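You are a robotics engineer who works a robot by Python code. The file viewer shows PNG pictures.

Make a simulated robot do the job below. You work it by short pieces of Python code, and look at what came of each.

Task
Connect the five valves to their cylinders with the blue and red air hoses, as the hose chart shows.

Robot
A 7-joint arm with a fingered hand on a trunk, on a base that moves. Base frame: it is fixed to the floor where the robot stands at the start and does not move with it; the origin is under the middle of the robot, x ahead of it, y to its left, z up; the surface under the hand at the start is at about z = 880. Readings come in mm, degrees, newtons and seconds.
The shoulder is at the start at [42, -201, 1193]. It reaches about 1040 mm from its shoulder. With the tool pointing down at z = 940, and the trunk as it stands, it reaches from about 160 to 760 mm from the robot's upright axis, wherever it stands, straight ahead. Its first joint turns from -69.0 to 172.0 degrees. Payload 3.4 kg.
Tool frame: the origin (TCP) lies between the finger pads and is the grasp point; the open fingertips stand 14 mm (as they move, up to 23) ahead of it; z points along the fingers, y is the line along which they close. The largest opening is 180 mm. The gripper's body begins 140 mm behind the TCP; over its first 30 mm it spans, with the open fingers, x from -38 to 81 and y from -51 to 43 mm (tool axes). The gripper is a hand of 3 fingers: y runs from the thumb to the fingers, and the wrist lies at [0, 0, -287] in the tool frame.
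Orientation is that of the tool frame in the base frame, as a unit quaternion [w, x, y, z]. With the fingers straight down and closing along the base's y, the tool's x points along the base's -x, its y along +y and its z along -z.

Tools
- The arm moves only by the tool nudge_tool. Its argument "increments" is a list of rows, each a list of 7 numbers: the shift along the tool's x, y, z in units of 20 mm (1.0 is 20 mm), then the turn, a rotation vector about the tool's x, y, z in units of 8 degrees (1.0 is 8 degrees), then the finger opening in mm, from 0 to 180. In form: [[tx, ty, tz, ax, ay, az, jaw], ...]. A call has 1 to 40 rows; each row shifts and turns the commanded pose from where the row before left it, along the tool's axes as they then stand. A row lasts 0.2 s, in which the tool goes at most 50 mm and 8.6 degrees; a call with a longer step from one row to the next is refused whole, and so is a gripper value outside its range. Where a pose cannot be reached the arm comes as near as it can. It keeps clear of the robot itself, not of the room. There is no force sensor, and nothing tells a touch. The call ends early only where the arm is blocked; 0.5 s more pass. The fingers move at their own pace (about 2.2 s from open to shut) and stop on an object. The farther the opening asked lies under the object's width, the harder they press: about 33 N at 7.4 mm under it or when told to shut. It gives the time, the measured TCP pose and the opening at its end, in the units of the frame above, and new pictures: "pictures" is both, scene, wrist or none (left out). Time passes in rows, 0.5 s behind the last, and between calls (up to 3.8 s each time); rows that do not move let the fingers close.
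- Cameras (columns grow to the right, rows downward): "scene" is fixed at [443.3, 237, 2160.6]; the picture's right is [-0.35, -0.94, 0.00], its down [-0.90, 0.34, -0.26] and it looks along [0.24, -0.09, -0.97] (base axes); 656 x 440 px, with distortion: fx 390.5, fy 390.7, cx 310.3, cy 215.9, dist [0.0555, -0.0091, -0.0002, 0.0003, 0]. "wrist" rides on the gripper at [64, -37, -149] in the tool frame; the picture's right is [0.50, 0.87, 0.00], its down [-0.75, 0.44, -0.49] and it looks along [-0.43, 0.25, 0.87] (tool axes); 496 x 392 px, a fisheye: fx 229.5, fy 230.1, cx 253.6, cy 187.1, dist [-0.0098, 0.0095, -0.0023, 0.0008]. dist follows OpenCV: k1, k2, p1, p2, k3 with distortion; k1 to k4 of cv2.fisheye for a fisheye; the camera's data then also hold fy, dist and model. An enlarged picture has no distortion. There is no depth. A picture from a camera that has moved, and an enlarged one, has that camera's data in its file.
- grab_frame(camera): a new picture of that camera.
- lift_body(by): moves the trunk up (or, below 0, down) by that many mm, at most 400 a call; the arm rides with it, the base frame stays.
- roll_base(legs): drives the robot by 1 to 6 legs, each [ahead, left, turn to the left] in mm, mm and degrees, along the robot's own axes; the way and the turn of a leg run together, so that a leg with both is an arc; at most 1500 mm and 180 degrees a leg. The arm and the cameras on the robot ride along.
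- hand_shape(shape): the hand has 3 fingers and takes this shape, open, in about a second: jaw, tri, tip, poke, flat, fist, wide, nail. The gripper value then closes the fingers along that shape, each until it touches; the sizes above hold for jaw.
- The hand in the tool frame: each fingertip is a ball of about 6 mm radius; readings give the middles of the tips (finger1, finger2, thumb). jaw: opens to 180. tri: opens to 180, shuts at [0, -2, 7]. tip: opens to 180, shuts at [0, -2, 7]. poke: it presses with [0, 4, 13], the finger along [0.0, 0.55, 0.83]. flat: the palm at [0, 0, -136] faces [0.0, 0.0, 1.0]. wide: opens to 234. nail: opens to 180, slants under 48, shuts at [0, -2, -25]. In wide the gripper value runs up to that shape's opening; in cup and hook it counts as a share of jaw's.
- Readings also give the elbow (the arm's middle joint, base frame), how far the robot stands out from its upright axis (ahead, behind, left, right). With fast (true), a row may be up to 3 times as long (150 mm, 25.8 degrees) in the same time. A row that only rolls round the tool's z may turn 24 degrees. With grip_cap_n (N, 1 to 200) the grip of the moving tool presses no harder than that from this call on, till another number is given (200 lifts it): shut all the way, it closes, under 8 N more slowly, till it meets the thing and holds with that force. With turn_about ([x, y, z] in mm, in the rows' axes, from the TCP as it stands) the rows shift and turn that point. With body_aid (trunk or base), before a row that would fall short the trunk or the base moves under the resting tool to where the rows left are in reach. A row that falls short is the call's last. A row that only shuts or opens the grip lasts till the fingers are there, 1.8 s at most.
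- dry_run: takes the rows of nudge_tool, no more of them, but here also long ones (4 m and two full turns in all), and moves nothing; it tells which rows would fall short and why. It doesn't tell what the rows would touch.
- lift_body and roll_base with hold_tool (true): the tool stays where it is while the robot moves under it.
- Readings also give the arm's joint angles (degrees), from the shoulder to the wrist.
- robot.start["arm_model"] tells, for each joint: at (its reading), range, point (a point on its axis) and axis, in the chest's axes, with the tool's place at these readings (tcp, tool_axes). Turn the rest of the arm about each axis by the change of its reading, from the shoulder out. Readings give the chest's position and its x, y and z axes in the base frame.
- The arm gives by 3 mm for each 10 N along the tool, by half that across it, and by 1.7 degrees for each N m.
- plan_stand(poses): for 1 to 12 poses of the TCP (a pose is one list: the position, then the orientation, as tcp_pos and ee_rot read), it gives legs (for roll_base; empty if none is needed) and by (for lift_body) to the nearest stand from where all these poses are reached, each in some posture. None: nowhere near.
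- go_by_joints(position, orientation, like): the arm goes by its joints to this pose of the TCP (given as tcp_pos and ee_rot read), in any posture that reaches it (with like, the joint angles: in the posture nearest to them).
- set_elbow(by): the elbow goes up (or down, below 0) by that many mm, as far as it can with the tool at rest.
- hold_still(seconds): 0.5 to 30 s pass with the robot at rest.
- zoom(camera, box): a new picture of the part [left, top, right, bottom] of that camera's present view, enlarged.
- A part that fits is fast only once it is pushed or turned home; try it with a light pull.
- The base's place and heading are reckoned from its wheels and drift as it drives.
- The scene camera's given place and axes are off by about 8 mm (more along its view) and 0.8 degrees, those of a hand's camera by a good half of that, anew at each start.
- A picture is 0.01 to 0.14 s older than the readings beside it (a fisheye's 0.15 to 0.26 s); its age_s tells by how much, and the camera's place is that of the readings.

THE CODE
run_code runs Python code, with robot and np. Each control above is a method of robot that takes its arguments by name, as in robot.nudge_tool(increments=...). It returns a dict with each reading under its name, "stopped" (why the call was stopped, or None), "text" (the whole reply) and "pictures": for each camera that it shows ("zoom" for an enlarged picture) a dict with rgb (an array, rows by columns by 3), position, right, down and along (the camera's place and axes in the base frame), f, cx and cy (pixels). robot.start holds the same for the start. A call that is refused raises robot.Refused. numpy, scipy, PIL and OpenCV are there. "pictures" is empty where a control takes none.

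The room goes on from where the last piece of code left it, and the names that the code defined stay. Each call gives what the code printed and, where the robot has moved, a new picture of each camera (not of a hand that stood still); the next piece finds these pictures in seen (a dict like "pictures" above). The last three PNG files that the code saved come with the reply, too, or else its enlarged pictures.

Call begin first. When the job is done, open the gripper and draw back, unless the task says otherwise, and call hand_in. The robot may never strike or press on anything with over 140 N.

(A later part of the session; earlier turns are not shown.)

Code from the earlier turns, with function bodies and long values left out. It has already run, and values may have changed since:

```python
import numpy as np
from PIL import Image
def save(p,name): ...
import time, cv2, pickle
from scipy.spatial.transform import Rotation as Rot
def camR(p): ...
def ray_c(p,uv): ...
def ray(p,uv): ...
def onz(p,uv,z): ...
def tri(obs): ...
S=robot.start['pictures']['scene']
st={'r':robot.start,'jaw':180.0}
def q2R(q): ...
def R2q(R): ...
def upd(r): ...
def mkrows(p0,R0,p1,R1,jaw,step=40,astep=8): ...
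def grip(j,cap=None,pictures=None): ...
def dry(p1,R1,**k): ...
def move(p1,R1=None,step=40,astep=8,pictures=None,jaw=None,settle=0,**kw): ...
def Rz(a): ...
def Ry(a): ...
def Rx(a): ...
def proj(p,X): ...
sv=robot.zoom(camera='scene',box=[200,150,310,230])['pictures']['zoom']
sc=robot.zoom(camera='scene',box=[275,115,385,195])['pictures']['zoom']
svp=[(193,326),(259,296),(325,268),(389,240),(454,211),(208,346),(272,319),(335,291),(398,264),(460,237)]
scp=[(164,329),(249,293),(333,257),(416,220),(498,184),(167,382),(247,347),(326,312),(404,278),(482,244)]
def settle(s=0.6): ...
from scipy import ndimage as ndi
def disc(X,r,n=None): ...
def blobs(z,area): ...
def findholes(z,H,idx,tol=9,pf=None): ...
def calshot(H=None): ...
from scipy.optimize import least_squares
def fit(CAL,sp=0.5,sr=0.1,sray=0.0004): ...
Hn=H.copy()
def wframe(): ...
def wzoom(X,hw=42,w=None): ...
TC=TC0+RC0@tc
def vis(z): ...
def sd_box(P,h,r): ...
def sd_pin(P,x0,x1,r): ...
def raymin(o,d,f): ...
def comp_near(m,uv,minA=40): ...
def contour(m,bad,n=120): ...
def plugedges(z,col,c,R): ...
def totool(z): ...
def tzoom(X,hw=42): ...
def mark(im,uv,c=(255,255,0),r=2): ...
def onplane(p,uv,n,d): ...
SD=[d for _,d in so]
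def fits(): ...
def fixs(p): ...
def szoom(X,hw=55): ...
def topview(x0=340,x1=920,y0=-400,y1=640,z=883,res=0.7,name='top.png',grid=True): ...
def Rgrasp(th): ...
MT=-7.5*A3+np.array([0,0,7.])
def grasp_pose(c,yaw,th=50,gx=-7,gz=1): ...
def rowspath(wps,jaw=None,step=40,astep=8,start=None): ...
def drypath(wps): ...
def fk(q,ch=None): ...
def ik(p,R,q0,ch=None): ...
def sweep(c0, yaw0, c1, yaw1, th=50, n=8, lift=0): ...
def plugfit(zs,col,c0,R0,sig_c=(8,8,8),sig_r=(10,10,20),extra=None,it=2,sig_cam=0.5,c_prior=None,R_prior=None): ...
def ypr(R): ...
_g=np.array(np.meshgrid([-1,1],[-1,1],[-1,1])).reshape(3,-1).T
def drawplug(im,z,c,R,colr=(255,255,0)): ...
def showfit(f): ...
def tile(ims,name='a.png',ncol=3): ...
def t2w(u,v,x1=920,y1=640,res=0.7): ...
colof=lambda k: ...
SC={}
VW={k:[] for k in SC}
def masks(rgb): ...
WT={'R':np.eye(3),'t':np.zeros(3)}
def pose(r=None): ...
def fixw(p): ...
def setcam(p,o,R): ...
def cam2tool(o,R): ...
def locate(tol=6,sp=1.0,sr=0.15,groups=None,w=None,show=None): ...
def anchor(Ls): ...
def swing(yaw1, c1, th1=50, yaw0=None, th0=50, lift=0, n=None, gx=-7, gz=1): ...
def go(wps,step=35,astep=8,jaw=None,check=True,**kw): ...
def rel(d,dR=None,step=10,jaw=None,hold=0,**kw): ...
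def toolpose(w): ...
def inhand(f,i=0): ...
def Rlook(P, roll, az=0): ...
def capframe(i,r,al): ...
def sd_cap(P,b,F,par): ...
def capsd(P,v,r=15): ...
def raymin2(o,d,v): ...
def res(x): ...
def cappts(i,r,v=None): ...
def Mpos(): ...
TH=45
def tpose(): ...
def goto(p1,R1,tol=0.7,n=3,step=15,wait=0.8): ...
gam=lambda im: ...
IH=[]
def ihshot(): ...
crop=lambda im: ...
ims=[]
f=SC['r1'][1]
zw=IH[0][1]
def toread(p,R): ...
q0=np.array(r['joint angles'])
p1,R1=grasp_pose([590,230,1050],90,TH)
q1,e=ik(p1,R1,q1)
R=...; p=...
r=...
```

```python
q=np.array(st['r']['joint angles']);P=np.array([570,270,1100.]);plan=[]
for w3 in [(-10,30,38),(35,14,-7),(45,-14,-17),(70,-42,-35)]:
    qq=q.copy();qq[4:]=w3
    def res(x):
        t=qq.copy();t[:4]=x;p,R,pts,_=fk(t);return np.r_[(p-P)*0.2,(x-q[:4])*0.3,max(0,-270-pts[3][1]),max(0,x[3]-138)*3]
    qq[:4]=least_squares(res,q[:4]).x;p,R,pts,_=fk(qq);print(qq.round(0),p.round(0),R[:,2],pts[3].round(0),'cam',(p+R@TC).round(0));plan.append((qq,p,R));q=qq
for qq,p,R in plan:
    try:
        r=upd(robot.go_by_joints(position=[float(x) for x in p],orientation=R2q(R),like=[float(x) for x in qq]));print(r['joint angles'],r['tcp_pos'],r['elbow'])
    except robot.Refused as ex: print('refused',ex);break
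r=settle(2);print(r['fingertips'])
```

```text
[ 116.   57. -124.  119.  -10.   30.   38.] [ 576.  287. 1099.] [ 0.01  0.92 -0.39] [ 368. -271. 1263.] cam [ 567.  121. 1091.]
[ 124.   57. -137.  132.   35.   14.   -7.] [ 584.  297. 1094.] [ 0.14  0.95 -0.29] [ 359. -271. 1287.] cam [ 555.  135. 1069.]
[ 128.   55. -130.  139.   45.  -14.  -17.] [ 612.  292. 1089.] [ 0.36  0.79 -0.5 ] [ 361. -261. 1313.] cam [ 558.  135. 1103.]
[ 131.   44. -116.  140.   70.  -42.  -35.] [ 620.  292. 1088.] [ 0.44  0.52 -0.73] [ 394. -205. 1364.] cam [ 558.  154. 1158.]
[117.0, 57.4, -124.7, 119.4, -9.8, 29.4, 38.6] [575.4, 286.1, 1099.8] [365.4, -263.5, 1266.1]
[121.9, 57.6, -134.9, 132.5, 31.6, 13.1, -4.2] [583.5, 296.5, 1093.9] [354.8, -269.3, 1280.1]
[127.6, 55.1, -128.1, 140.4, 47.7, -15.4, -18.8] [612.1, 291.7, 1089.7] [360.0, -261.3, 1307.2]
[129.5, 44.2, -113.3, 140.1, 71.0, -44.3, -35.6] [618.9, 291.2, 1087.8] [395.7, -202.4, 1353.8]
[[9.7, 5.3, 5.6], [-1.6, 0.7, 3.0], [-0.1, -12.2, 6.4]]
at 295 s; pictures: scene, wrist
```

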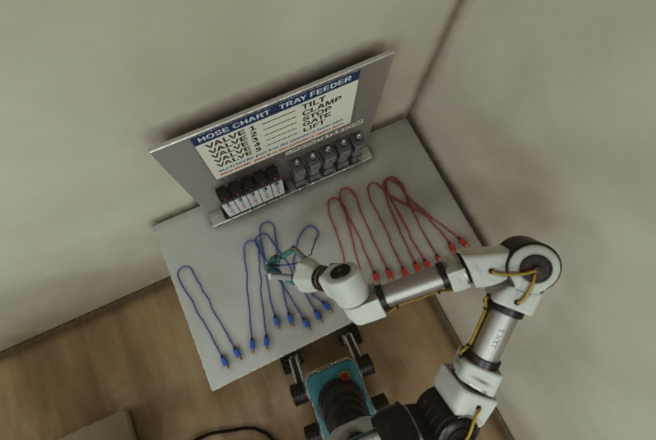

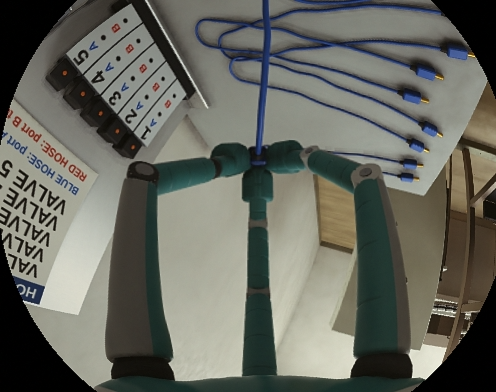

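```python
YAW=3.8
NRM=Rz(YAW)[:,0];LAT=Rz(YAW)[:,1]
go([grasp_pose([700,200,1040],40,TH)],step=25,astep=6)
go(swing(YAW,Hn[15]-70*NRM+[0,0,20],th0=TH,th1=TH),step=25,astep=6);r=settle(1.5);print(r['joint angles'],r['fingertips'],r['elbow'])
ihshot()
zw=IH[-1][1]
big=lambda z:cv2.resize(gam(z['rgb'][::-1,::-1])[180:420,120:360],None,fx=2.5,fy=2.5,interpolation=cv2.INTER_CUBIC)
tile([crop(IH[-1][0]['rgb']),big(zw),big(IH[0][1])])
```

```text
[107.3, 46.8, -115.9, 123.9, 40.0, -64.5, 30.9] [[9.7, 5.3, 5.6], [-1.6, 0.7, 3.0], [-0.1, -12.2, 6.4]] [428.5, -217.9, 1238.6]
at 302 s; pictures: scene, wrist, a.png
```

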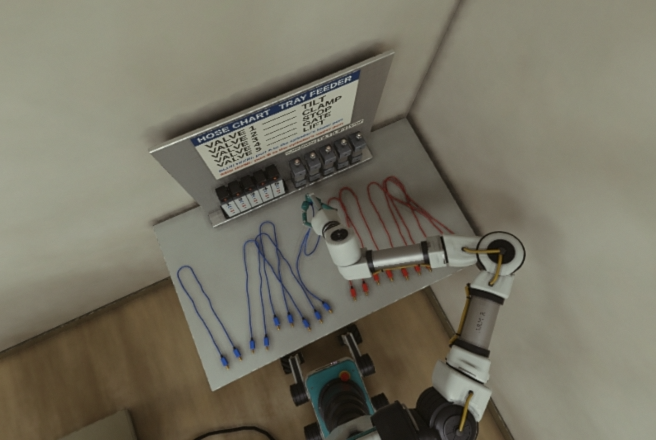

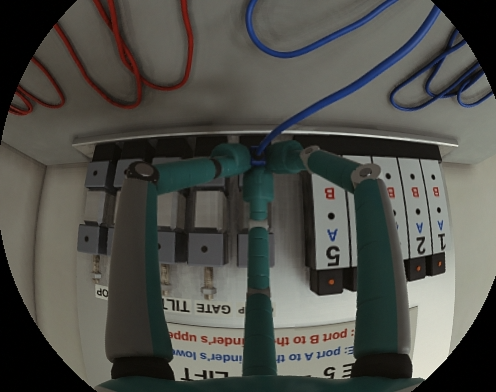

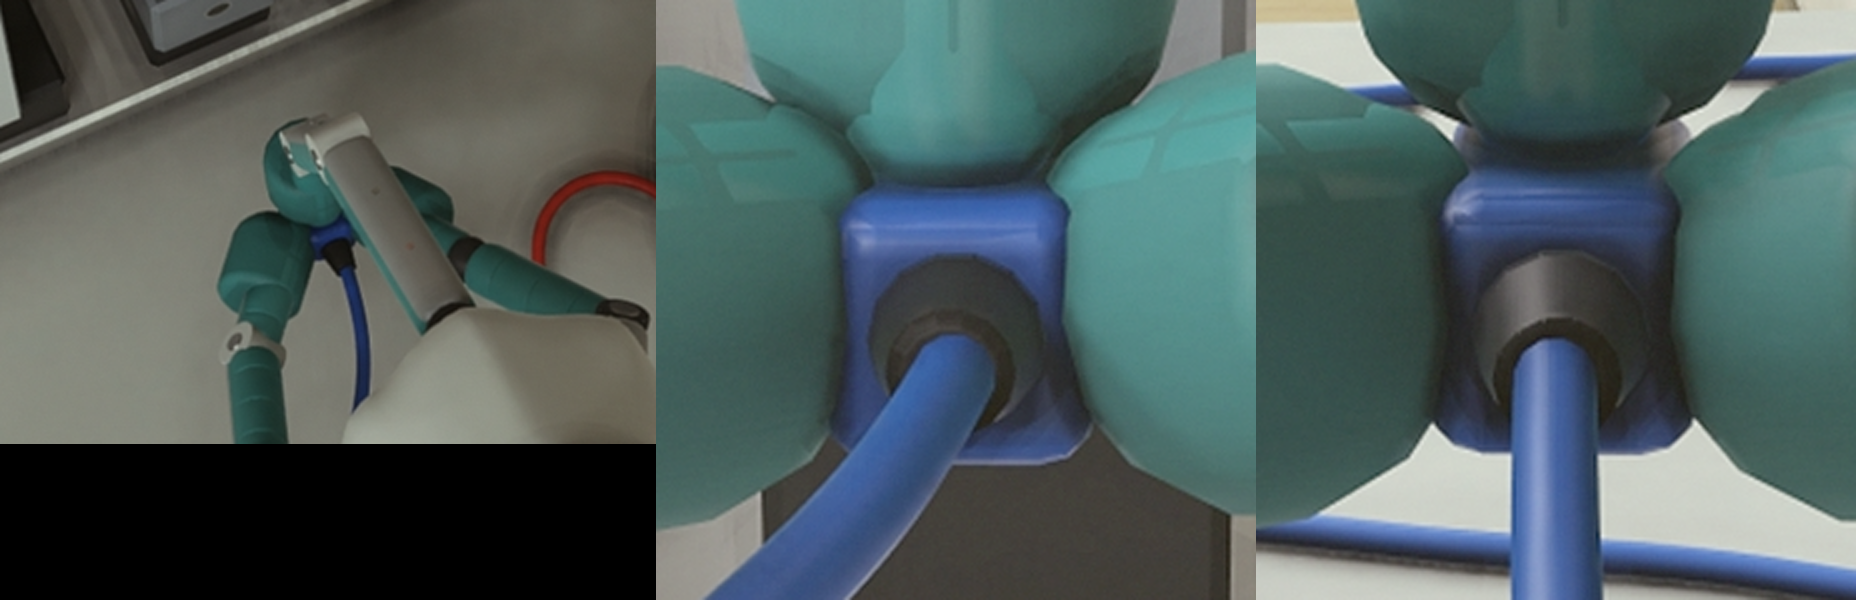

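```python
BX0,BR0,BX1,BR1,HR=-12.9,4.6,-21.0,3.0,2.0
def circ(x,r,n=48):
    a=np.linspace(0,2*np.pi,n,endpoint=False);return np.c_[np.full(n,x),r*np.cos(a),r*np.sin(a)]
_u=np.random.default_rng(1).normal(size=(500,3));_u/=np.linalg.norm(_u,axis=1)[:,None]
PH=np.array([12.9,7.0,7.0]);PRAD=2.6
MBODY=((_g*(PH-PRAD))[:,None]+PRAD*_u[None]).reshape(-1,3)
MBOOT=np.r_[circ(BX0,BR0),circ(BX1,BR1)]
MPIN=np.r_[circ(12.9,3.0),circ(24.0,3.0),circ(25.2,2.35),circ(26.0,1.3)]
def hull3(z,c,R,P,spacing):
    u=proj(z,c+P@R.T);h=cv2.convexHull(u.astype(np.float32),returnPoints=False)[:,0]
    U=u[h];Q=P[h];L=np.r_[0,np.cumsum(np.linalg.norm(np.roll(U,-1,0)-U,axis=1))]
    s=np.arange(0,L[-1],spacing);i=np.searchsorted(L,s,side='right')-1;t=((s-L[i])/(L[i+1]-L[i]+1e-9))[:,None];j=(i+1)%len(h)
    X=Q[i]*(1-t)+Q[j]*t;d=U[j]-U[i];n=np.c_[d[:,1],-d[:,0]];n/=np.linalg.norm(n,axis=1)[:,None]+1e-9
    uu=U[i]*(1-t)+U[j]*t;n*=np.sign(((uu-U.mean(0))*n).sum(1))[:,None]
    return X,uu,n,U
def inside(U,uv,m=0): 
    U=U.astype(np.float32);return np.array([cv2.pointPolygonTest(U,(float(a),float(b)),True)>-m for a,b in uv],bool)
def feat(z,col):
    key='_f'+col
    if key not in z:
        f=cv2.GaussianBlur(z['rgb'].astype(np.float32),(0,0),0.8 if z['f']<2000 else 0.6);r,g,b=f[...,0],f[...,1],f[...,2];s=r+g+b+40
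        ch=((b-0.5*(r+g)) if col=='blue' else (r-0.5*(g+b)-0.9*np.maximum(g-b,0)))/s
        gold=(np.minimum(r,g+15)-b)/s
        m=masks(z['rgb']);z[key]=dict(ch=ch,gold=gold,lum=np.log(s),teal=ndi.binary_opening(m['teal'],iterations=1),col=m[col])
    return z[key]
def edgesearch(F,uv,n,rng,sign,thr):
    t=np.arange(-rng-1,rng+1.01,0.5);P=uv[:,None]+t[None,:,None]*n[:,None]
    v=ndi.map_coordinates(F,[P[...,1],P[...,0]],order=1,mode='nearest');g=(v[:,:-4]-v[:,4:])*sign;t=t[2:-2]
    k=(g*np.exp(-0.5*(t/(rng*1.2))**2)).argmax(1);k=np.clip(k,1,len(t)-2);i=np.arange(len(uv))
    a,b,c_=g[i,k-1],g[i,k],g[i,k+1];off=np.clip(0.5*(a-c_)/(a-2*b+c_-1e-9),-1,1)
    return t[k]+0.5*off,(b>thr)&(b>=a)&(b>=c_)
def modeledges(z,col,c,R,rng):
    F=feat(z,col);sc=z['f']/((c-z['position'])@z['along']);sp=max(1.2,0.5*sc)
    o=(z['position']-c)@R;back=-o[0]/np.linalg.norm(o)>0.7;out=[]
    Xb,ub,nb,Ub=hull3(z,c,R,MBODY,sp);Xo,uo,no,Uo=hull3(z,c,R,MBOOT,sp);Xp,up,n_p,Up=hull3(z,c,R,MPIN,sp)
    def add(X,u,n,keep,Fm,sign,thr,kind,tealok=False):
        X,u,n=X[keep],u[keep],n[keep]
        if len(X)==0: return
        d,ok=edgesearch(Fm,u,n,rng,sign,thr);e=u+d[:,None]*n
        for k in (-max(2,0.4*sc),0,max(2,0.5*sc)):
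            q=e+k*n;ok&=ndi.map_coordinates(F['teal'].astype(np.uint8),[q[:,1],q[:,0]],order=0,mode='constant',cval=1)==0
        out.append((X[ok],e[ok],n[ok],kind))
    add(Xb,ub,nb,~inside(Uo,ub,0.5*sc)&(back|~inside(Up,ub,0.5*sc)),F['ch'],1,0.02,'body')
    add(Xp,up,n_p,~inside(Ub,up,0.6*sc),F['gold'],1,0.025,'pin')
    if back:
        add(Xo,uo,no,inside(Ub,uo,-0.5*sc)&(Xo[:,0]>BX0-0.5),F['ch'],-1,0.008,'base')
        X,u,n,U=hull3(z,c,R,circ(BX1,HR),sp*0.4);up_=proj(z,c+R@[-13,0,0])[0]-U.mean(0);up_/=np.linalg.norm(up_)
        add(X,u,n,n@up_>0.2,F['ch'],1,0.02,'hose')
    else:
        add(Xo,uo,no,~inside(Ub,uo,0.6*sc),F['lum'],-1,0.08,'boot')
    return [o_ for o_ in out if len(o_[0])],sc
def edgefit(zs,col,c0,R0,sig_c=(3,3,3),sig_r=(5,8,5),sig_cam=None,rngs=(2.0,1.2,0.7,0.5),cp=None,Rp=None):
    c=np.array(c0,float);R=R0.copy();n=len(zs);dc=np.zeros((n,3));cp=c.copy() if cp is None else cp;Rp=R0 if Rp is None else Rp
    sg=np.array([0.02 if z['f']<2000 else 0.8 for z in zs]) if sig_cam is None else np.array(sig_cam,float)
    for rg in rngs:
        E=[]
        for z,d in zip(zs,dc):
            sc=z['f']/((c-z['position'])@z['along']);E.append(modeledges(z,col,c-d,R,max(1.5,rg*sc)))
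        def res(v,raw=False):
            c2=c+v[:3];R2=R@Rot.from_rotvec(np.radians(v[3:6])).as_matrix();out=[np.zeros(0)]
            for i,(z,(Es,sc)) in enumerate(zip(zs,E)):
                for X,e,nn,kind in Es:
                    q=(c2-dc[i]-v[6+3*i:9+3*i]+X@R2.T-z['position'])@camR(z);u=z['f']*q[:,:2]/q[:,2:]+[z['cx'],z['cy']]
                    out.append(((u-e)*nn).sum(1)/(0.3+0.08*sc))
            e=np.concatenate(out)
            if raw: return e
            fs=max(1,rg*2.5);e=np.sign(e)*fs*np.sqrt(np.log1p((e/fs)**2))
            return np.r_[0.5*e,(c2-cp)@Rp/np.array(sig_c),Rot.from_matrix(Rp.T@R2).as_rotvec(degrees=True)/np.array(sig_r),((dc+v[6:].reshape(n,3))/sg[:,None]).ravel()]
        s=least_squares(res,np.zeros(6+3*n),max_nfev=20);e=res(s.x,True)
        c=c+s.x[:3];R=R@Rot.from_rotvec(np.radians(s.x[3:6])).as_matrix();dc=dc+s.x[6:].reshape(n,3)
    return dict(c=c,R=R,dc=dc,E=E,zs=zs,inl=float(np.mean(np.abs(e)<1.5)) if len(e) else 0,n=[{k:len(X) for X,_,_,k in Es} for Es,_ in E],sd=np.sqrt(np.diag(np.linalg.inv(s.jac.T@s.jac)))[:6])
def showedge(f,size=496,half=None):
    ims=[]
    for z,d,(Es,sc) in zip(f['zs'],f['dc'],f['E']):
        c=f['c']-d;u0=proj(z,c)[0];k=size/((36 if z['f']<2000 else 64)*sc) if half is None else size/(2*half*sc)
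        sg=-1 if z['f']<2000 else 1
        M=np.array([[sg*k,0,size/2-sg*k*u0[0]],[0,sg*k,size/2-sg*k*u0[1]]]);im=cv2.warpAffine(gam(z['rgb']),M,(size,size),flags=cv2.INTER_CUBIC);T=lambda u:u@M[:,:2].T+M[:,2]
        for P in (MBODY,MBOOT,MPIN,circ(BX1,HR)):
            h=cv2.convexHull((T(proj(z,c+P@f['R'].T))*8).astype(np.int32));cv2.polylines(im,[h],True,(255,255,0),1,cv2.LINE_AA,3)
        for X,e,nn,kind in Es: mark(im,T(e),(255,255,255),1)
        ims.append(im)
    return ims
G=Rgrasp(TH);RP0=G.T;CP0=MT-RP0@np.array([-7,0,2.5])
def rep(f): return dict(M_in_plug=((MT-f['c'])@f['R']).round(2),ypr=ypr(G@f['R']).round(2),tip=(G@(f['c']+26*f['R'][:,0]-MT)).round(2),inl=round(f['inl'],2),sd=f['sd'].round(2),n=f['n'])
p,R=grasp_pose([740,150,990],YAW,TH);M=p+R@MT;R2=Rx(-55)@R
go([(p,R),(M-R2@MT,R2)],astep=6);r=settle(1.2);print(r['joint angles'],r['fingertips']);ihshot()
fw=edgefit([IH[-1][1]],'blue',CP0,RP0,rngs=(3,2,1.2,0.7,0.5));print(rep(fw))
fb=edgefit([IH[-1][1],IH[-1][0]],'blue',fw['c'],fw['R'],rngs=(3,2,1.2,0.7,0.5));print(rep(fb),fb['dc'])
tile(showedge(fw)+showedge(fb))
```

```text
[116.2, 10.6, -125.8, 121.5, 57.4, -106.3, 22.3] [[9.7, 5.3, 5.6], [-1.6, 0.7, 3.0], [-0.5, -11.2, 5.6]]
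{'M_in_plug': array([-15.03,  -1.39,   4.28]), 'ypr': array([ -0.66, -13.09,  -2.42]), 'tip': array([ 38.99,   0.76, -13.52]), 'inl': 0.98, 'sd': array([0.4 , 0.22, 1.09, 1.82, 0.49, 0.53]), 'n': [{'body': 17, 'base': 43, 'hose': 29}]}
{'M_in_plug': array([-17.56,  -1.79,   4.2 ]), 'ypr': array([ -1.27, -18.2 ,  -6.65]), 'tip': array([ 40.03,   0.4 , -17.77]), 'inl': 0.9, 'sd': array([0.42, 0.29, 1.11, 1.63, 0.41, 0.9 ]), 'n': [{'body': 21, 'base': 44, 'hose': 6}, {'body': 1}]} [[ 0.   -0.   -0.  ]
 [-0.02  0.04 -0.02]]
at 306 s; pictures: scene, wrist, a.png
```

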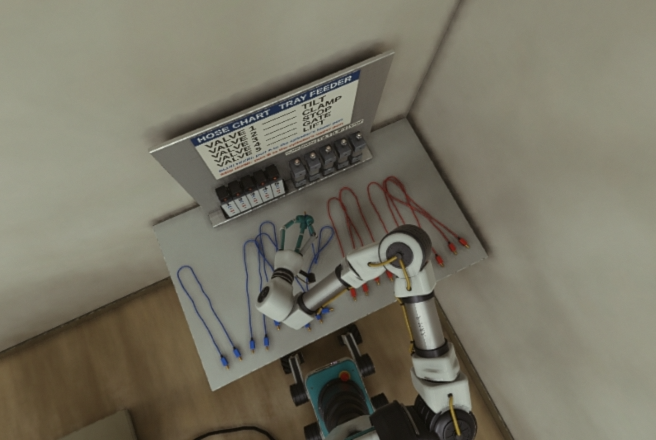

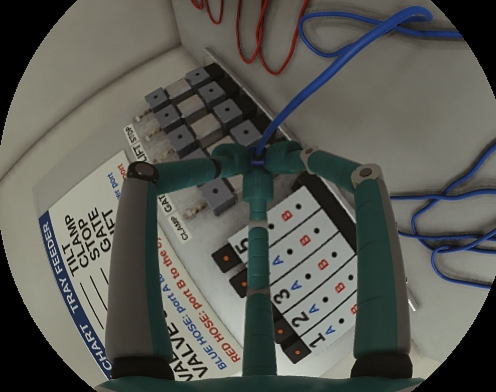

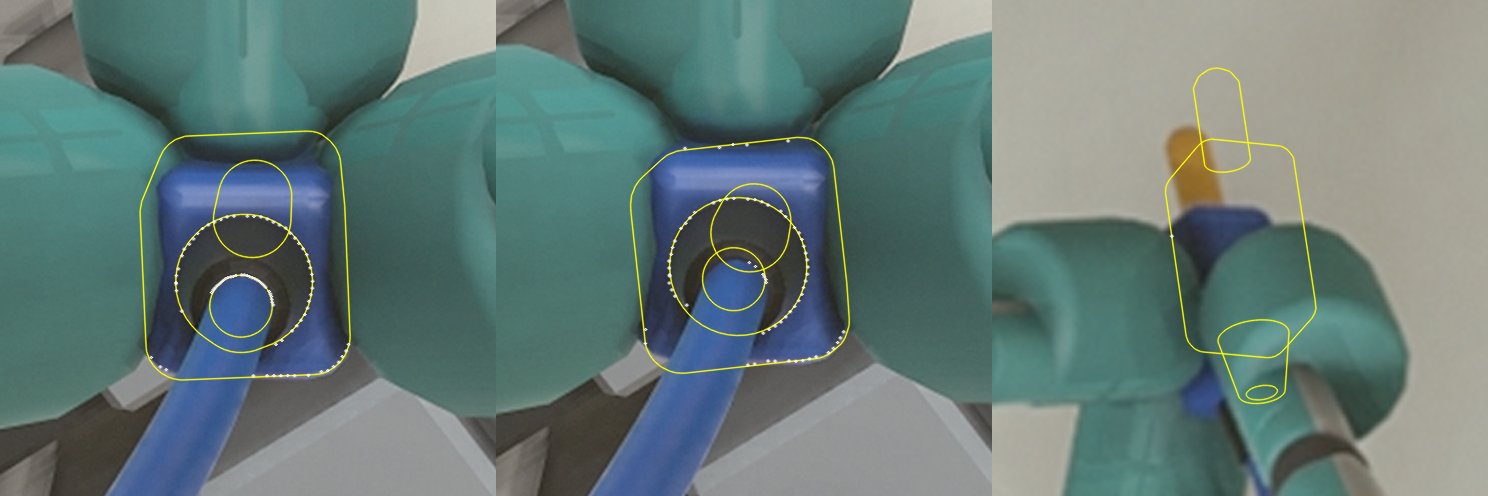

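```python
BR0,BR1,BX1,HR=4.3,3.1,-21.1,2.05
MBOOT=np.r_[circ(BX0,BR0),circ(BX1,BR1)]
def pinblob(z,c,R,maxd=14):
    sc=z['f']/((c-z['position'])@z['along']);u=proj(z,c+R@[20,0,0])[0]
    m=comp_near(ndi.binary_opening(masks(z['rgb'])['gold'],iterations=1),u,25)
    if m is None: return None
    yy,xx=np.nonzero(m);P=np.c_[xx,yy].astype(float)
    if np.linalg.norm(P.mean(0)-u)>maxd*sc: return None
    a=proj(z,c+R@[26,0,0])[0]-u;a/=np.linalg.norm(a);s=P@a;e=s.max()
    k=(s>e-5*sc)&(s<e-2*sc);n=np.array([-a[1],a[0]])
    return a*(e+0.5)+n*(P[k]@n).mean()
def seed(z,c,R):
    t=pinblob(z,c,R)
    if t is None: return c
    d=ray(z,t)[0];x=c+R@[26.2,0,0];return c+(z['position']+d*((x-z['position'])@d)-x)
fw=edgefit([IH[-1][1]],'blue',CP0,RP0,sig_c=(0.3,3,3),rngs=(3,2,1.2,0.7,0.5));print(rep(fw))
c1=seed(IH[-1][0],fw['c'],fw['R']);print('seed shift',(c1-fw['c'])@fw['R'])
c1=fw['c']+fw['R'][:,0]*((c1-fw['c'])@fw['R'][:,0])
fw2=edgefit([IH[-1][1]],'blue',c1,fw['R'],sig_c=(0.3,3,3),rngs=(3,2,1.2,0.7,0.5));print(rep(fw2))
fb=edgefit([IH[-1][1],IH[-1][0],IH[-2][0]],'blue',fw2['c'],fw2['R'],rngs=(3,2,1.2,0.7,0.5));print(rep(fb),fb['dc'])
f0=edgefit([IH[0][1]],'blue',c1,fw['R'],sig_c=(0.3,3,3),rngs=(3,2,1.2,0.7,0.5));print('early',rep(f0))
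f1=edgefit([IH[1][1],IH[1][0],IH[0][0]],'blue',f0['c'],f0['R'],rngs=(3,2,1.2,0.7,0.5));print('early',rep(f1),f1['dc'])
tile(showedge(fb)+showedge(f1))
```

```text
{'M_in_plug': array([-7.65, -1.  ,  2.47]), 'ypr': array([ -0.79, -10.71,   0.27]), 'tip': array([32.62,  0.57, -8.68]), 'inl': 0.84, 'sd': array([0.18, 0.17, 0.33, 1.92, 0.53, 0.56]), 'n': [{'body': 19, 'base': 32, 'hose': 31}]}
seed shift [ 0.61 -0.38  0.06]
{'M_in_plug': array([-8.31, -0.92,  2.63]), 'ypr': array([ -0.97, -10.66,   1.54]), 'tip': array([33.25,  0.43, -8.9 ]), 'inl': 0.88, 'sd': array([0.16, 0.17, 0.3 , 1.55, 0.43, 0.57]), 'n': [{'body': 15, 'base': 27, 'hose': 31}]}
{'M_in_plug': array([-7.59, -0.88,  2.47]), 'ypr': array([ -1.25, -10.75,   0.72]), 'tip': array([32.55,  0.2 , -8.68]), 'inl': 0.82, 'sd': array([0.22, 0.19, 0.62, 1.8 , 0.44, 0.47]), 'n': [{'body': 16, 'base': 31, 'hose': 31}, {'body': 9, 'pin': 16, 'boot': 1}, {'body': 6, 'boot': 14}]} [[ 0.    0.   -0.  ]
 [-0.47 -0.17  0.55]
 [-0.2  -0.24 -0.03]]
early {'M_in_plug': array([-8.28, -1.53,  2.42]), 'ypr': array([ 1.46, -9.47, -3.46]), 'tip': array([33.35,  2.23, -8.11]), 'inl': 0.81, 'sd': array([0.35, 0.18, 0.34, 2.72, 0.86, 0.84]), 'n': [{'body': 6, 'base': 16, 'hose': 26}]}
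early {'M_in_plug': array([-7.8 , -0.98,  2.1 ]), 'ypr': array([-0.02, -8.11, -1.01]), 'tip': array([33.16,  0.93, -6.87]), 'inl': 0.84, 'sd': array([0.19, 0.14, 0.53, 1.56, 0.32, 0.23]), 'n': [{'body': 19, 'base': 22, 'hose': 30}, {'body': 11, 'pin': 28, 'boot': 13}, {'pin': 18, 'boot': 25}]} [[-0.   -0.    0.  ]
 [-0.47  1.27 -0.25]
 [ 1.31  1.68 -0.1 ]]
at 306 s; pictures: a.png
```

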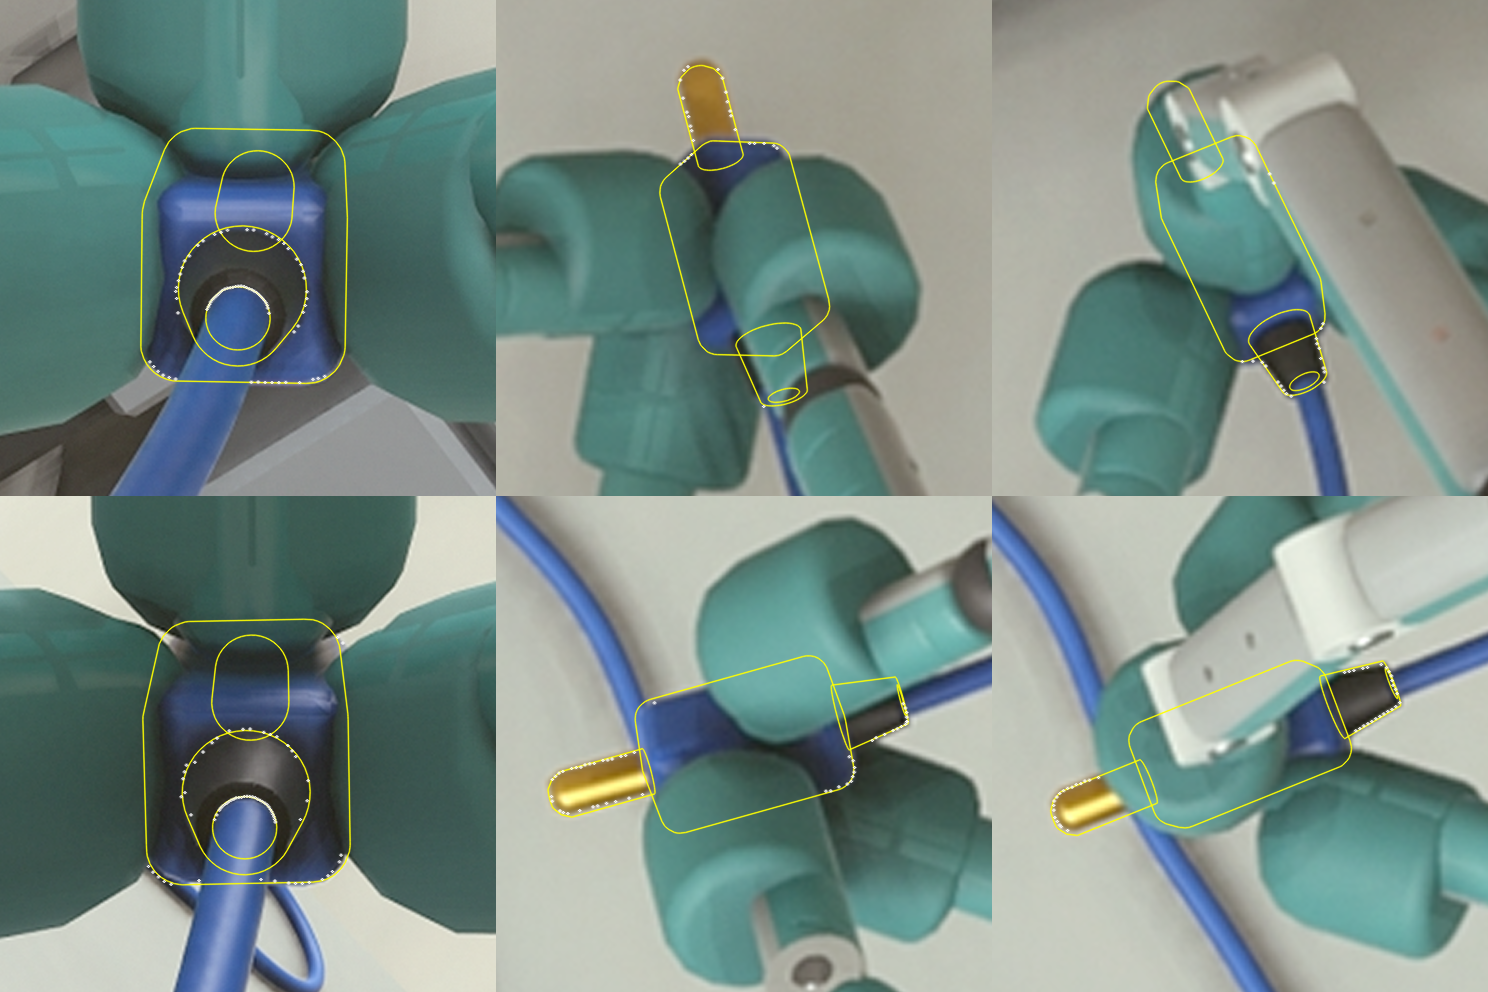

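```python
HELD={'f':fb,'col':'blue'}
def ih(sig_r=(3,6,3),rngs=(2,1.2,0.7,0.5),sx=0.3):
    f=HELD['f'];z=totool(tzoom([0,0,10],42))
    c0=f['c']+f['R'][:,0]*(((MT-f['c'])@f['R'][:,0])-HELD.get('gx',-7.6))
    g=edgefit([z],HELD['col'],c0,f['R'],sig_c=(sx,2,2),sig_r=sig_r,rngs=rngs);HELD['f']=g;return g
def axis_pose(tip,f,yaw=None,pitch=0,roll=0):
    a=f['R'][:,0];b=G.T[:,1];b=b-a*(a@b);b/=np.linalg.norm(b)
    R=Rz(YAW if yaw is None else yaw)@Ry(-pitch)@Rx(roll)@np.c_[a,b,np.cross(a,b)].T
    return tip-R@(f['c']+26*a),R
PF=np.c_[NRM,LAT,[0,0,1]]
def measure(k,show=None,refit=True):
    L=locate(tol=4,sp=0.8,sr=0.1,show=show);p,R=cam2tool(L['o'],L['R']);f=ih() if refit else HELD['f']
    tip=p+R@(f['c']+26*f['R'][:,0]);e=(tip-Hn[k])@PF;a=ypr(PF.T@R@f['R'])
    print(f"  tip {e} yaw/pitch {a[:2]} | holes {L['ks']} rms {L['rms']:.2f} d {L['d'][:3]} | inhand {ypr(G@f['R'])} M {(MT-f['c'])@f['R']} inl {f['inl']:.2f} {f['n'][0]}")
    return p,R,f,e,a
def align(k,gap,tol=0.3,n=4,roll=0):
    for i in range(n+1):
        p,R,f,e,a=measure(k)
        if (np.hypot(e[1],e[2])<tol and abs(e[0]+gap)<1.0 and np.abs(a[:2]).max()<1.0) or i==n: break
        p1,R1=axis_pose(Hn[k]-gap*NRM,f,roll=roll);rel(p1-p,R1@R.T,step=6);settle(0.8)
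    return e
go([grasp_pose([750,140,985],YAW,TH),axis_pose(Hn[15]-35*NRM+[0,0,5],fb)],step=20,astep=6);settle(1)
align(15,20,n=1);align(15,8)
sh=[];measure(15,sh)
tile(showedge(HELD['f'])+[i[::-1,::-1] for i in sh]+[crop(szoom(Hn[15]-20*NRM)['rgb'])])
```

```text
tip [-31.92   2.01   3.53] yaw/pitch [ 0.43 -0.53] | holes [0, 1, 4, 5, 6, 7, 11, 14, 18, 19] rms 0.26 d [ 0.69 -0.96 -1.56] | inhand [ -1.02 -11.3   -0.14] M [-7.67 -1.48  2.68] inl 0.96 {'body': 17, 'base': 33, 'hose': 32}
  tip [-21.01  -1.83  -0.76] yaw/pitch [ 0.65 -1.65] | holes [0, 1, 2, 4, 5, 6, 7, 11, 14, 18, 19] rms 0.16 d [ 0.65 -0.4  -0.06] | inhand [ -0.28 -12.82  -0.77] M [-7.68 -1.16  3.35] inl 0.99 {'body': 14, 'base': 31, 'hose': 29}
  tip [-21.08  -1.73  -0.64] yaw/pitch [ 0.79 -1.53] | holes [0, 1, 2, 4, 5, 6, 7, 11, 14, 18, 19] rms 0.16 d [ 0.65 -0.41 -0.07] | inhand [ -0.14 -12.7   -2.4 ] M [-7.59 -1.27  3.27] inl 0.98 {'body': 17, 'base': 35, 'hose': 31}
  tip [-8.76 -0.79  0.29] yaw/pitch [-1.15  0.65] | holes [0, 1, 2, 4, 5, 6, 7, 11, 14, 18, 19] rms 0.17 d [ 1.08 -0.58 -0.72] | inhand [ -1.3  -11.97   0.26] M [-7.52 -1.03  3.34] inl 0.95 {'body': 16, 'base': 33, 'hose': 32}
  tip [-7.48 -0.85  0.5 ] yaw/pitch [-1.51  0.2 ] | holes [0, 1, 2, 4, 5, 6, 7, 11, 13, 14, 18, 19] rms 0.24 d [0.37 0.68 0.4 ] | inhand [ -2.69 -11.93   1.94] M [-7.58 -0.78  3.36] inl 0.94 {'body': 18, 'base': 31, 'hose': 32}
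  tip [-8.18  1.57 -1.1 ] yaw/pitch [ 2.5  -0.56] | holes [0, 1, 2, 4, 5, 6, 7, 11, 13, 14, 18, 19] rms 0.27 d [ 0.3  -0.64 -0.74] | inhand [ -0.1  -12.38   1.69] M [-7.67 -1.02  3.4 ] inl 0.98 {'body': 20, 'base': 33, 'hose': 29}
  tip [-7.65 -0.85  0.44] yaw/pitch [-0.92 -0.16] | holes [0, 1, 2, 4, 5, 6, 7, 11, 13, 14, 18, 19] rms 0.65 d [ 0.37  0.19 -0.6 ] | inhand [ -1.25 -12.64   1.65] M [-7.6  -0.94  3.43] inl 0.96 {'body': 13, 'base': 32, 'hose': 32}
  tip [-7.65 -0.97  0.43] yaw/pitch [-1.06 -0.19] | holes [0, 1, 2, 4, 5, 6, 7, 11, 13, 14, 18, 19] rms 0.63 d [ 0.37  0.19 -0.59] | inhand [ -1.39 -12.66   1.51] M [-7.6  -0.92  3.43] inl 0.97 {'body': 12, 'base': 33, 'hose': 32}
at 321 s; pictures: scene, wrist, a.png
```

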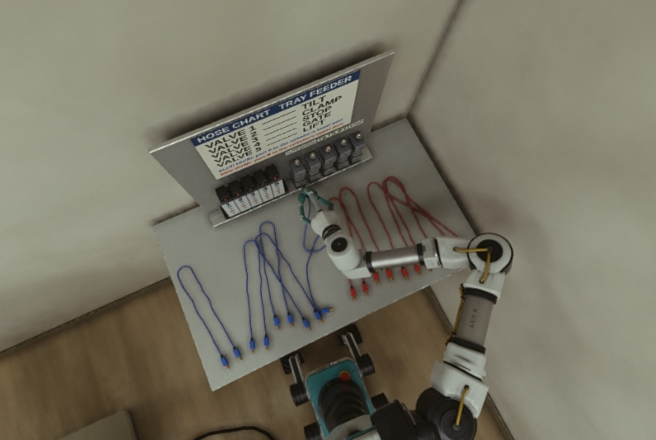

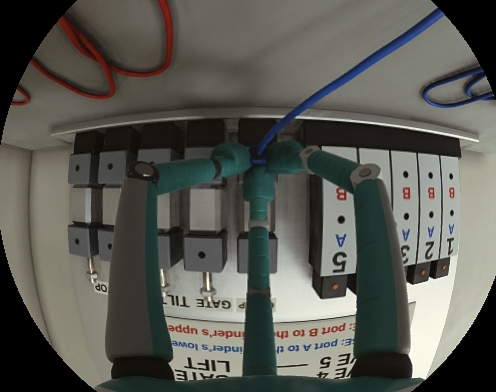

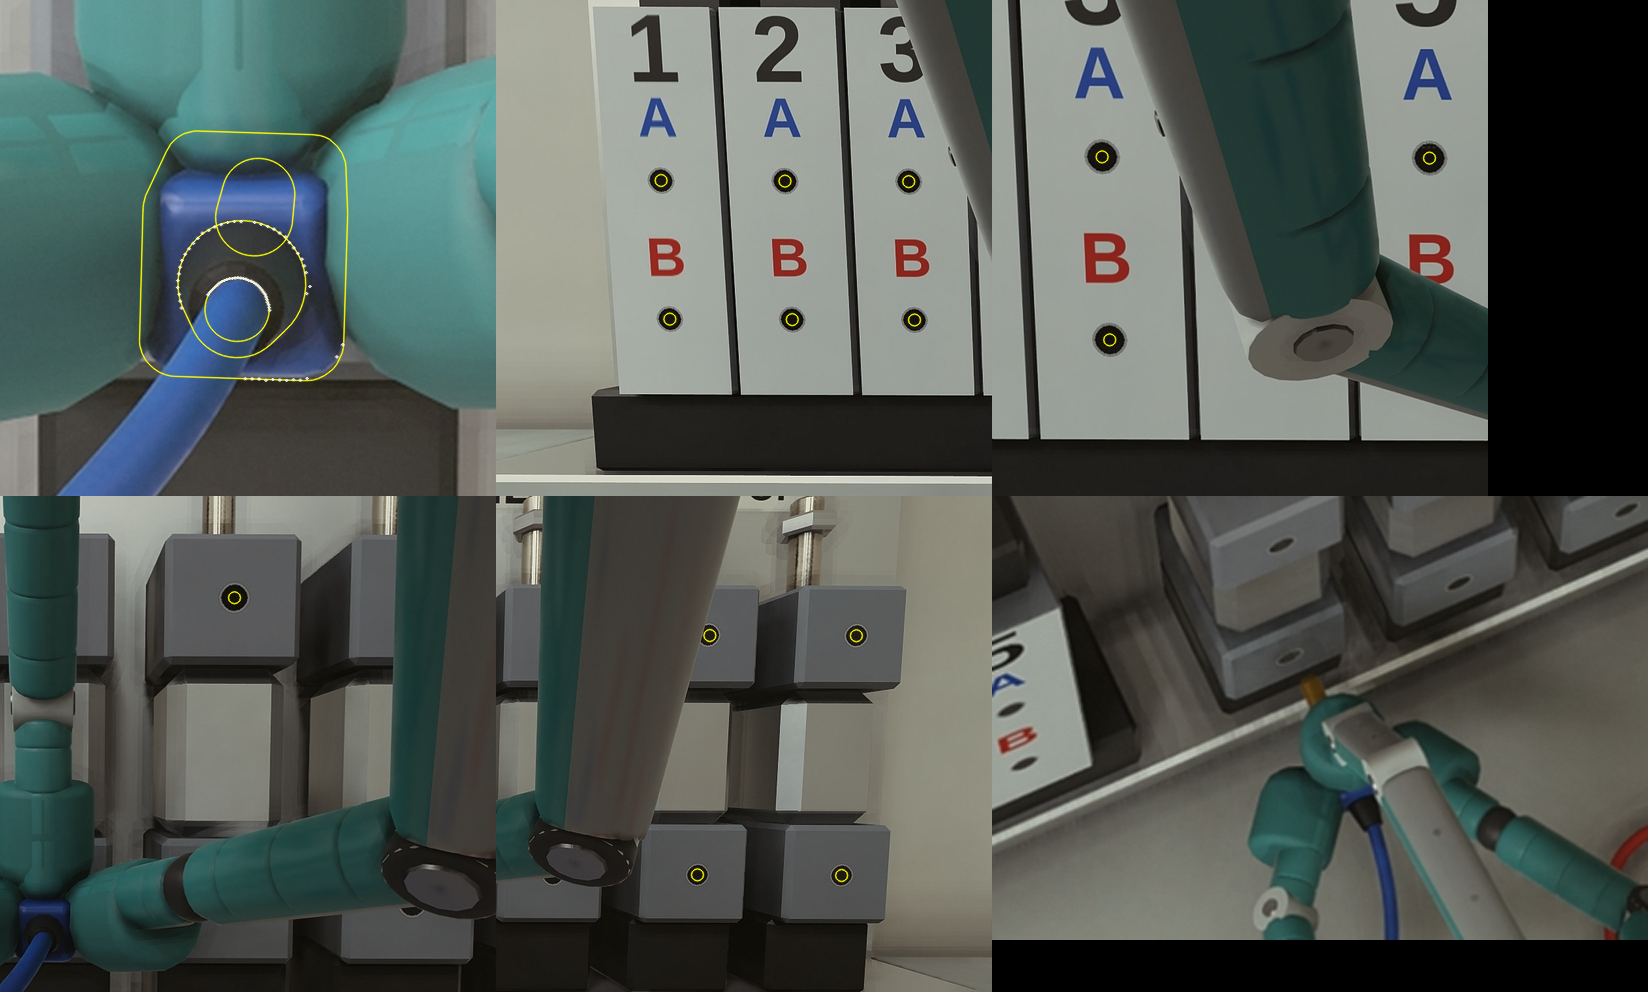

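```python
def refine_dark(z,u,rad=7):
    g=z['rgb'].astype(float).mean(2);u=np.array(u,float)
    for _ in range(4):
        yy,xx=np.mgrid[int(u[1])-rad-3:int(u[1])+rad+4,int(u[0])-rad-3:int(u[0])+rad+4];d=np.hypot(xx-u[0],yy-u[1]);v=g[yy,xx]
        bg=np.median(v[(d>rad)&(d<rad+2)]);w_=np.clip(bg-v-0.35*(bg-v[d<rad].min()),0,None)*(d<rad+1);u=np.array([(w_*xx).sum(),(w_*yy).sum()])/w_.sum()
    return u
for i in range(20):
    z,u=(sv,svp[i]) if i<10 else (sc if isinstance(sc,dict) else None,scp[i-10])
    SD[i]=ray_c(z,refine_dark(z,u,8))[0]
sx=fits();S2=fixs(S)
print([((proj(fixs(sv if i<10 else sc),Hn[i])[0]-refine_dark(sv if i<10 else sc,(svp+scp)[i],8))*0.55).round(1).tolist() for i in range(20)])
def ih2(p,R,sig_r=(3,6,3),rngs=(2,1.2,0.7,0.5),sx_=0.6):
    f=HELD['f'];z=totool(tzoom([0,0,10],42));zs=szoom(p+R@f['c']);zt=setcam(zs,(zs['position']-p)@R,R.T@camR(zs))
    c0=f['c']+f['R'][:,0]*(((MT-f['c'])@f['R'][:,0])-HELD.get('gx',-7.6))
    g=edgefit([z,zt],HELD['col'],c0,f['R'],sig_c=(sx_,2,2),sig_r=sig_r,rngs=rngs,sig_cam=[0.02,0.15]);HELD['f']=g;return g
def measure(k,show=None,refit=True):
    L=locate(tol=4,sp=0.8,sr=0.1,show=show);p,R=cam2tool(L['o'],L['R']);f=ih2(p,R) if refit else HELD['f']
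    tip=p+R@(f['c']+26*f['R'][:,0]);e=(tip-Hn[k])@PF;a=ypr(PF.T@R@f['R'])
    print(f"  tip {e} y/p {a[:2]} | nh {L['n']} rms {L['rms']:.2f} d {L['d'][:3]} | inhand {ypr(G@f['R'])} M {(MT-f['c'])@f['R']} inl {f['inl']:.2f} {[list(n.values()) for n in f['n']]} pin {f['n'][-1].get('pin',0)}")
    return p,R,f,e,a
measure(15);measure(15);tile(showedge(HELD['f']))
```

```text
[-37.17  13.67  -4.87   2.17  -0.31   0.4 ] 1.9197351926807202
[[1.4, -1.0], [1.2, -0.7], [1.2, -0.4], [1.0, -0.1], [0.8, 0.2], [1.4, 0.3], [1.3, 0.5], [1.2, 0.7], [1.2, 1.2], [1.0, 1.4], [0.4, -0.1], [0.0, 0.3], [-0.2, 0.6], [-0.5, 1.0], [-0.9, 1.4], [-1.8, -3.6], [-1.8, -3.3], [-2.0, -2.6], [-2.3, -2.3], [-2.6, -1.8]]
  tip [-6.13 -1.8   0.62] y/p [-2.15  0.43] | nh 12 rms 0.63 d [ 0.37  0.19 -0.6 ] | inhand [ -2.51 -12.04   3.15] M [-9.08 -0.66  3.63] inl 0.88 [[16, 30, 32], [2, 17, 20]] pin 17
  tip [-6.01 -1.83  0.56] y/p [-2.2   0.41] | nh 12 rms 0.65 d [ 0.37  0.19 -0.61] | inhand [ -2.56 -12.07   3.93] M [-9.21 -0.6   3.68] inl 0.93 [[15, 31, 28], [3, 22, 24]] pin 22
at 321 s; pictures: a.png
```

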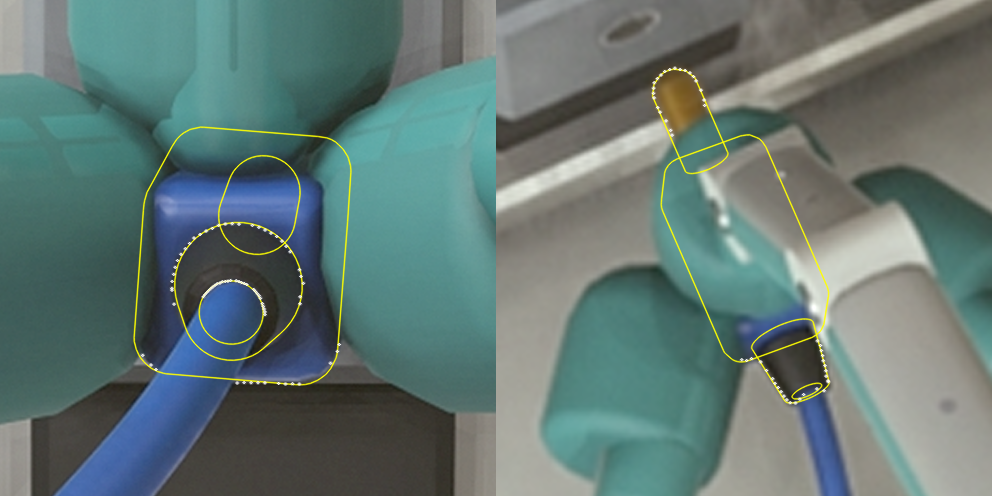

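```python
def match_hole(z,X,u0,rng=2.5):
    g=cv2.GaussianBlur(z['rgb'].astype(np.float32).mean(2),(0,0),0.6);c0=proj(z,X)[0]
    inn=np.vstack([proj(z,disc(X,r_))-c0 for r_ in (1.5,2.3,2.8)]);out=np.vstack([proj(z,disc(X,r_))-c0 for r_ in (4.0,4.6)])
    d=np.arange(-rng,rng+.01,0.1);D_=np.array(np.meshgrid(d,d)).reshape(2,-1).T+u0
    sm=lambda P:ndi.map_coordinates(g,[(D_[:,None]+P)[...,1],(D_[:,None]+P)[...,0]],order=1).mean(1)
    s=sm(out)-sm(inn);return D_[s.argmax()]
sx=np.array([5.39,4.16,1.19,0.21,-0.02,0.46]);UH=[]
for i in range(20):
    z=fixs(sv if i<10 else sc);u=match_hole(z,Hn[i],np.array((svp+scp)[i],float));UH.append(u);SD[i]=ray_c(z,u)[0]
sx=fits();S2=fixs(S)
print([((proj(fixs(sv if i<10 else sc),Hn[i])[0]-UH[i])*0.55).round(1).tolist() for i in range(20)])
measure(15);measure(15);tile(showedge(HELD['f']))
```

```text
[-2.32  6.66 -0.04  0.57 -0.04  0.47] 0.1639303308840829
[[0.1, -0.0], [-0.0, 0.0], [0.1, 0.1], [0.0, 0.1], [0.1, 0.0], [0.0, 0.1], [-0.0, 0.0], [0.0, 0.0], [0.1, 0.0], [-0.0, 0.2], [0.0, -0.0], [-0.0, 0.0], [-0.0, -0.0], [0.0, -0.1], [0.1, -0.2], [0.0, -0.0], [0.1, 0.0], [0.1, -0.0], [0.0, -0.1], [0.1, -0.1]]
  tip [-7.32 -1.64  0.66] y/p [-1.97  0.18] | nh 12 rms 0.63 d [ 0.37  0.19 -0.59] | inhand [ -2.33 -12.3    3.64] M [-7.91 -0.65  3.44] inl 0.91 [[16, 32, 29], [1, 20, 25]] pin 20
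  tip [-7.45 -1.67  0.47] y/p [-1.98 -0.09] | nh 12 rms 0.63 d [ 0.37  0.19 -0.6 ] | inhand [ -2.34 -12.57   2.96] M [-7.79 -0.67  3.46] inl 0.90 [[16, 33, 29], [2, 22, 19]] pin 22
at 321 s; pictures: a.png
```

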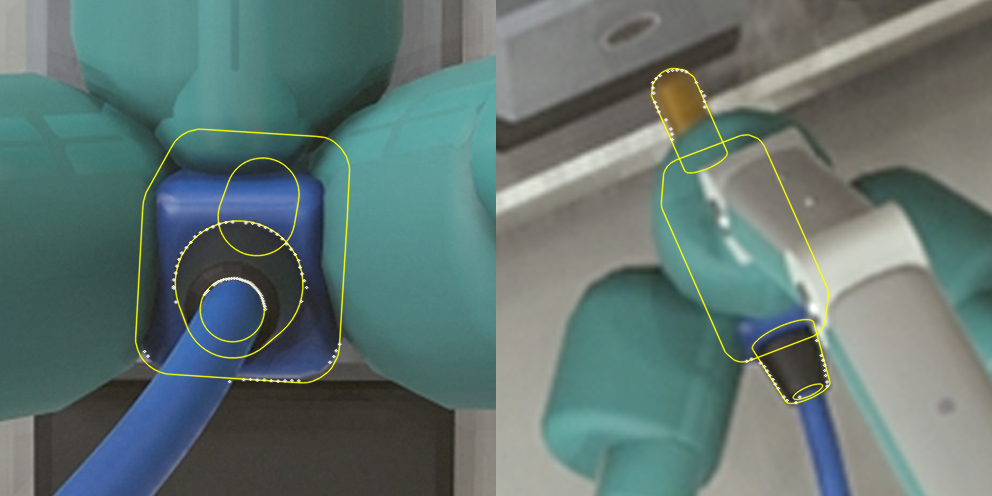

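```python
HELD['gx']=-7.8
align(15,3,tol=0.35,n=3)
ims=[]
for d in (4,4,4):
    rel(d*NRM,step=2);r=settle(0.6);print(d,r['fingertips'],r['grip_width']);p,R,f,e,a=measure(15);ims+=showedge(f,400)
    if abs(e[1])>2 or abs(e[2])>2: break
tile(ims,ncol=4)
```

```text
tip [-7.44 -1.62  0.54] y/p [-1.92 -0.01] | nh 12 rms 0.63 d [ 0.37  0.19 -0.59] | inhand [ -2.27 -12.48   3.18] M [-7.8  -0.66  3.44] inl 0.93 [[16, 26, 31], [2, 20, 18]] pin 20
  tip [-3.13 -0.    0.96] y/p [0.55 2.25] | nh 12 rms 0.23 d [ 0.28  0.25 -0.03] | inhand [ -1.46 -10.44   5.43] M [-8.02 -0.4   3.4 ] inl 0.90 [[20, 31, 30], [3, 12, 25]] pin 12
  tip [-3.24  0.7  -1.23] y/p [ 0.12 -1.35] | nh 12 rms 0.26 d [ 0.62  0.27 -0.7 ] | inhand [ -1.34 -11.55   4.3 ] M [-7.86 -0.42  3.49] inl 0.94 [[19, 29, 29], [3, 12, 22]] pin 12
  tip [-3.21 -0.81 -0.8 ] y/p [-0.73 -1.26] | nh 12 rms 0.20 d [-1.2   0.12 -0.15] | inhand [ -2.17 -12.66   2.71] M [-7.87 -0.51  3.57] inl 0.93 [[18, 31, 31], [17, 22]] pin 17
4 [[9.4, 5.9, 6.3], [-0.4, 0.3, 2.3], [-0.5, -11.2, 5.6]] 14.6
  tip [ 1.2   0.06 -0.17] y/p [-0.29 -0.9 ] | nh 12 rms 0.27 d [ 0.22  1.11 -0.27] | inhand [ -1.75 -12.3    1.91] M [-8.   -0.6   3.51] inl 0.91 [[13, 24, 31], [1, 10, 20]] pin 10
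4 [[9.4, 5.9, 6.3], [0.3, 0.5, 2.1], [-0.5, -11.2, 5.6]] 14.1
  tip [4.67 0.41 1.48] y/p [0.27 1.73] | nh 12 rms 0.19 d [ 0.28  0.73 -0.16] | inhand [-1.19 -9.73  1.32] M [-7.81 -0.53  3.79] inl 0.90 [[20, 29, 32], [12, 22]] pin 12
4 [[9.4, 5.9, 6.3], [0.3, 0.5, 2.1], [-0.5, -11.2, 5.6]] 14.8
  tip [8.33 0.52 1.2 ] y/p [1.  1.4] | nh 11 rms 0.18 d [ 0.73 -0.49 -0.66] | inhand [ -0.54 -10.     0.73] M [-7.8  -0.47  4.09] inl 0.95 [[19, 29, 31], [2, 23]] pin 2
at 330 s; pictures: scene, wrist, a.png
```

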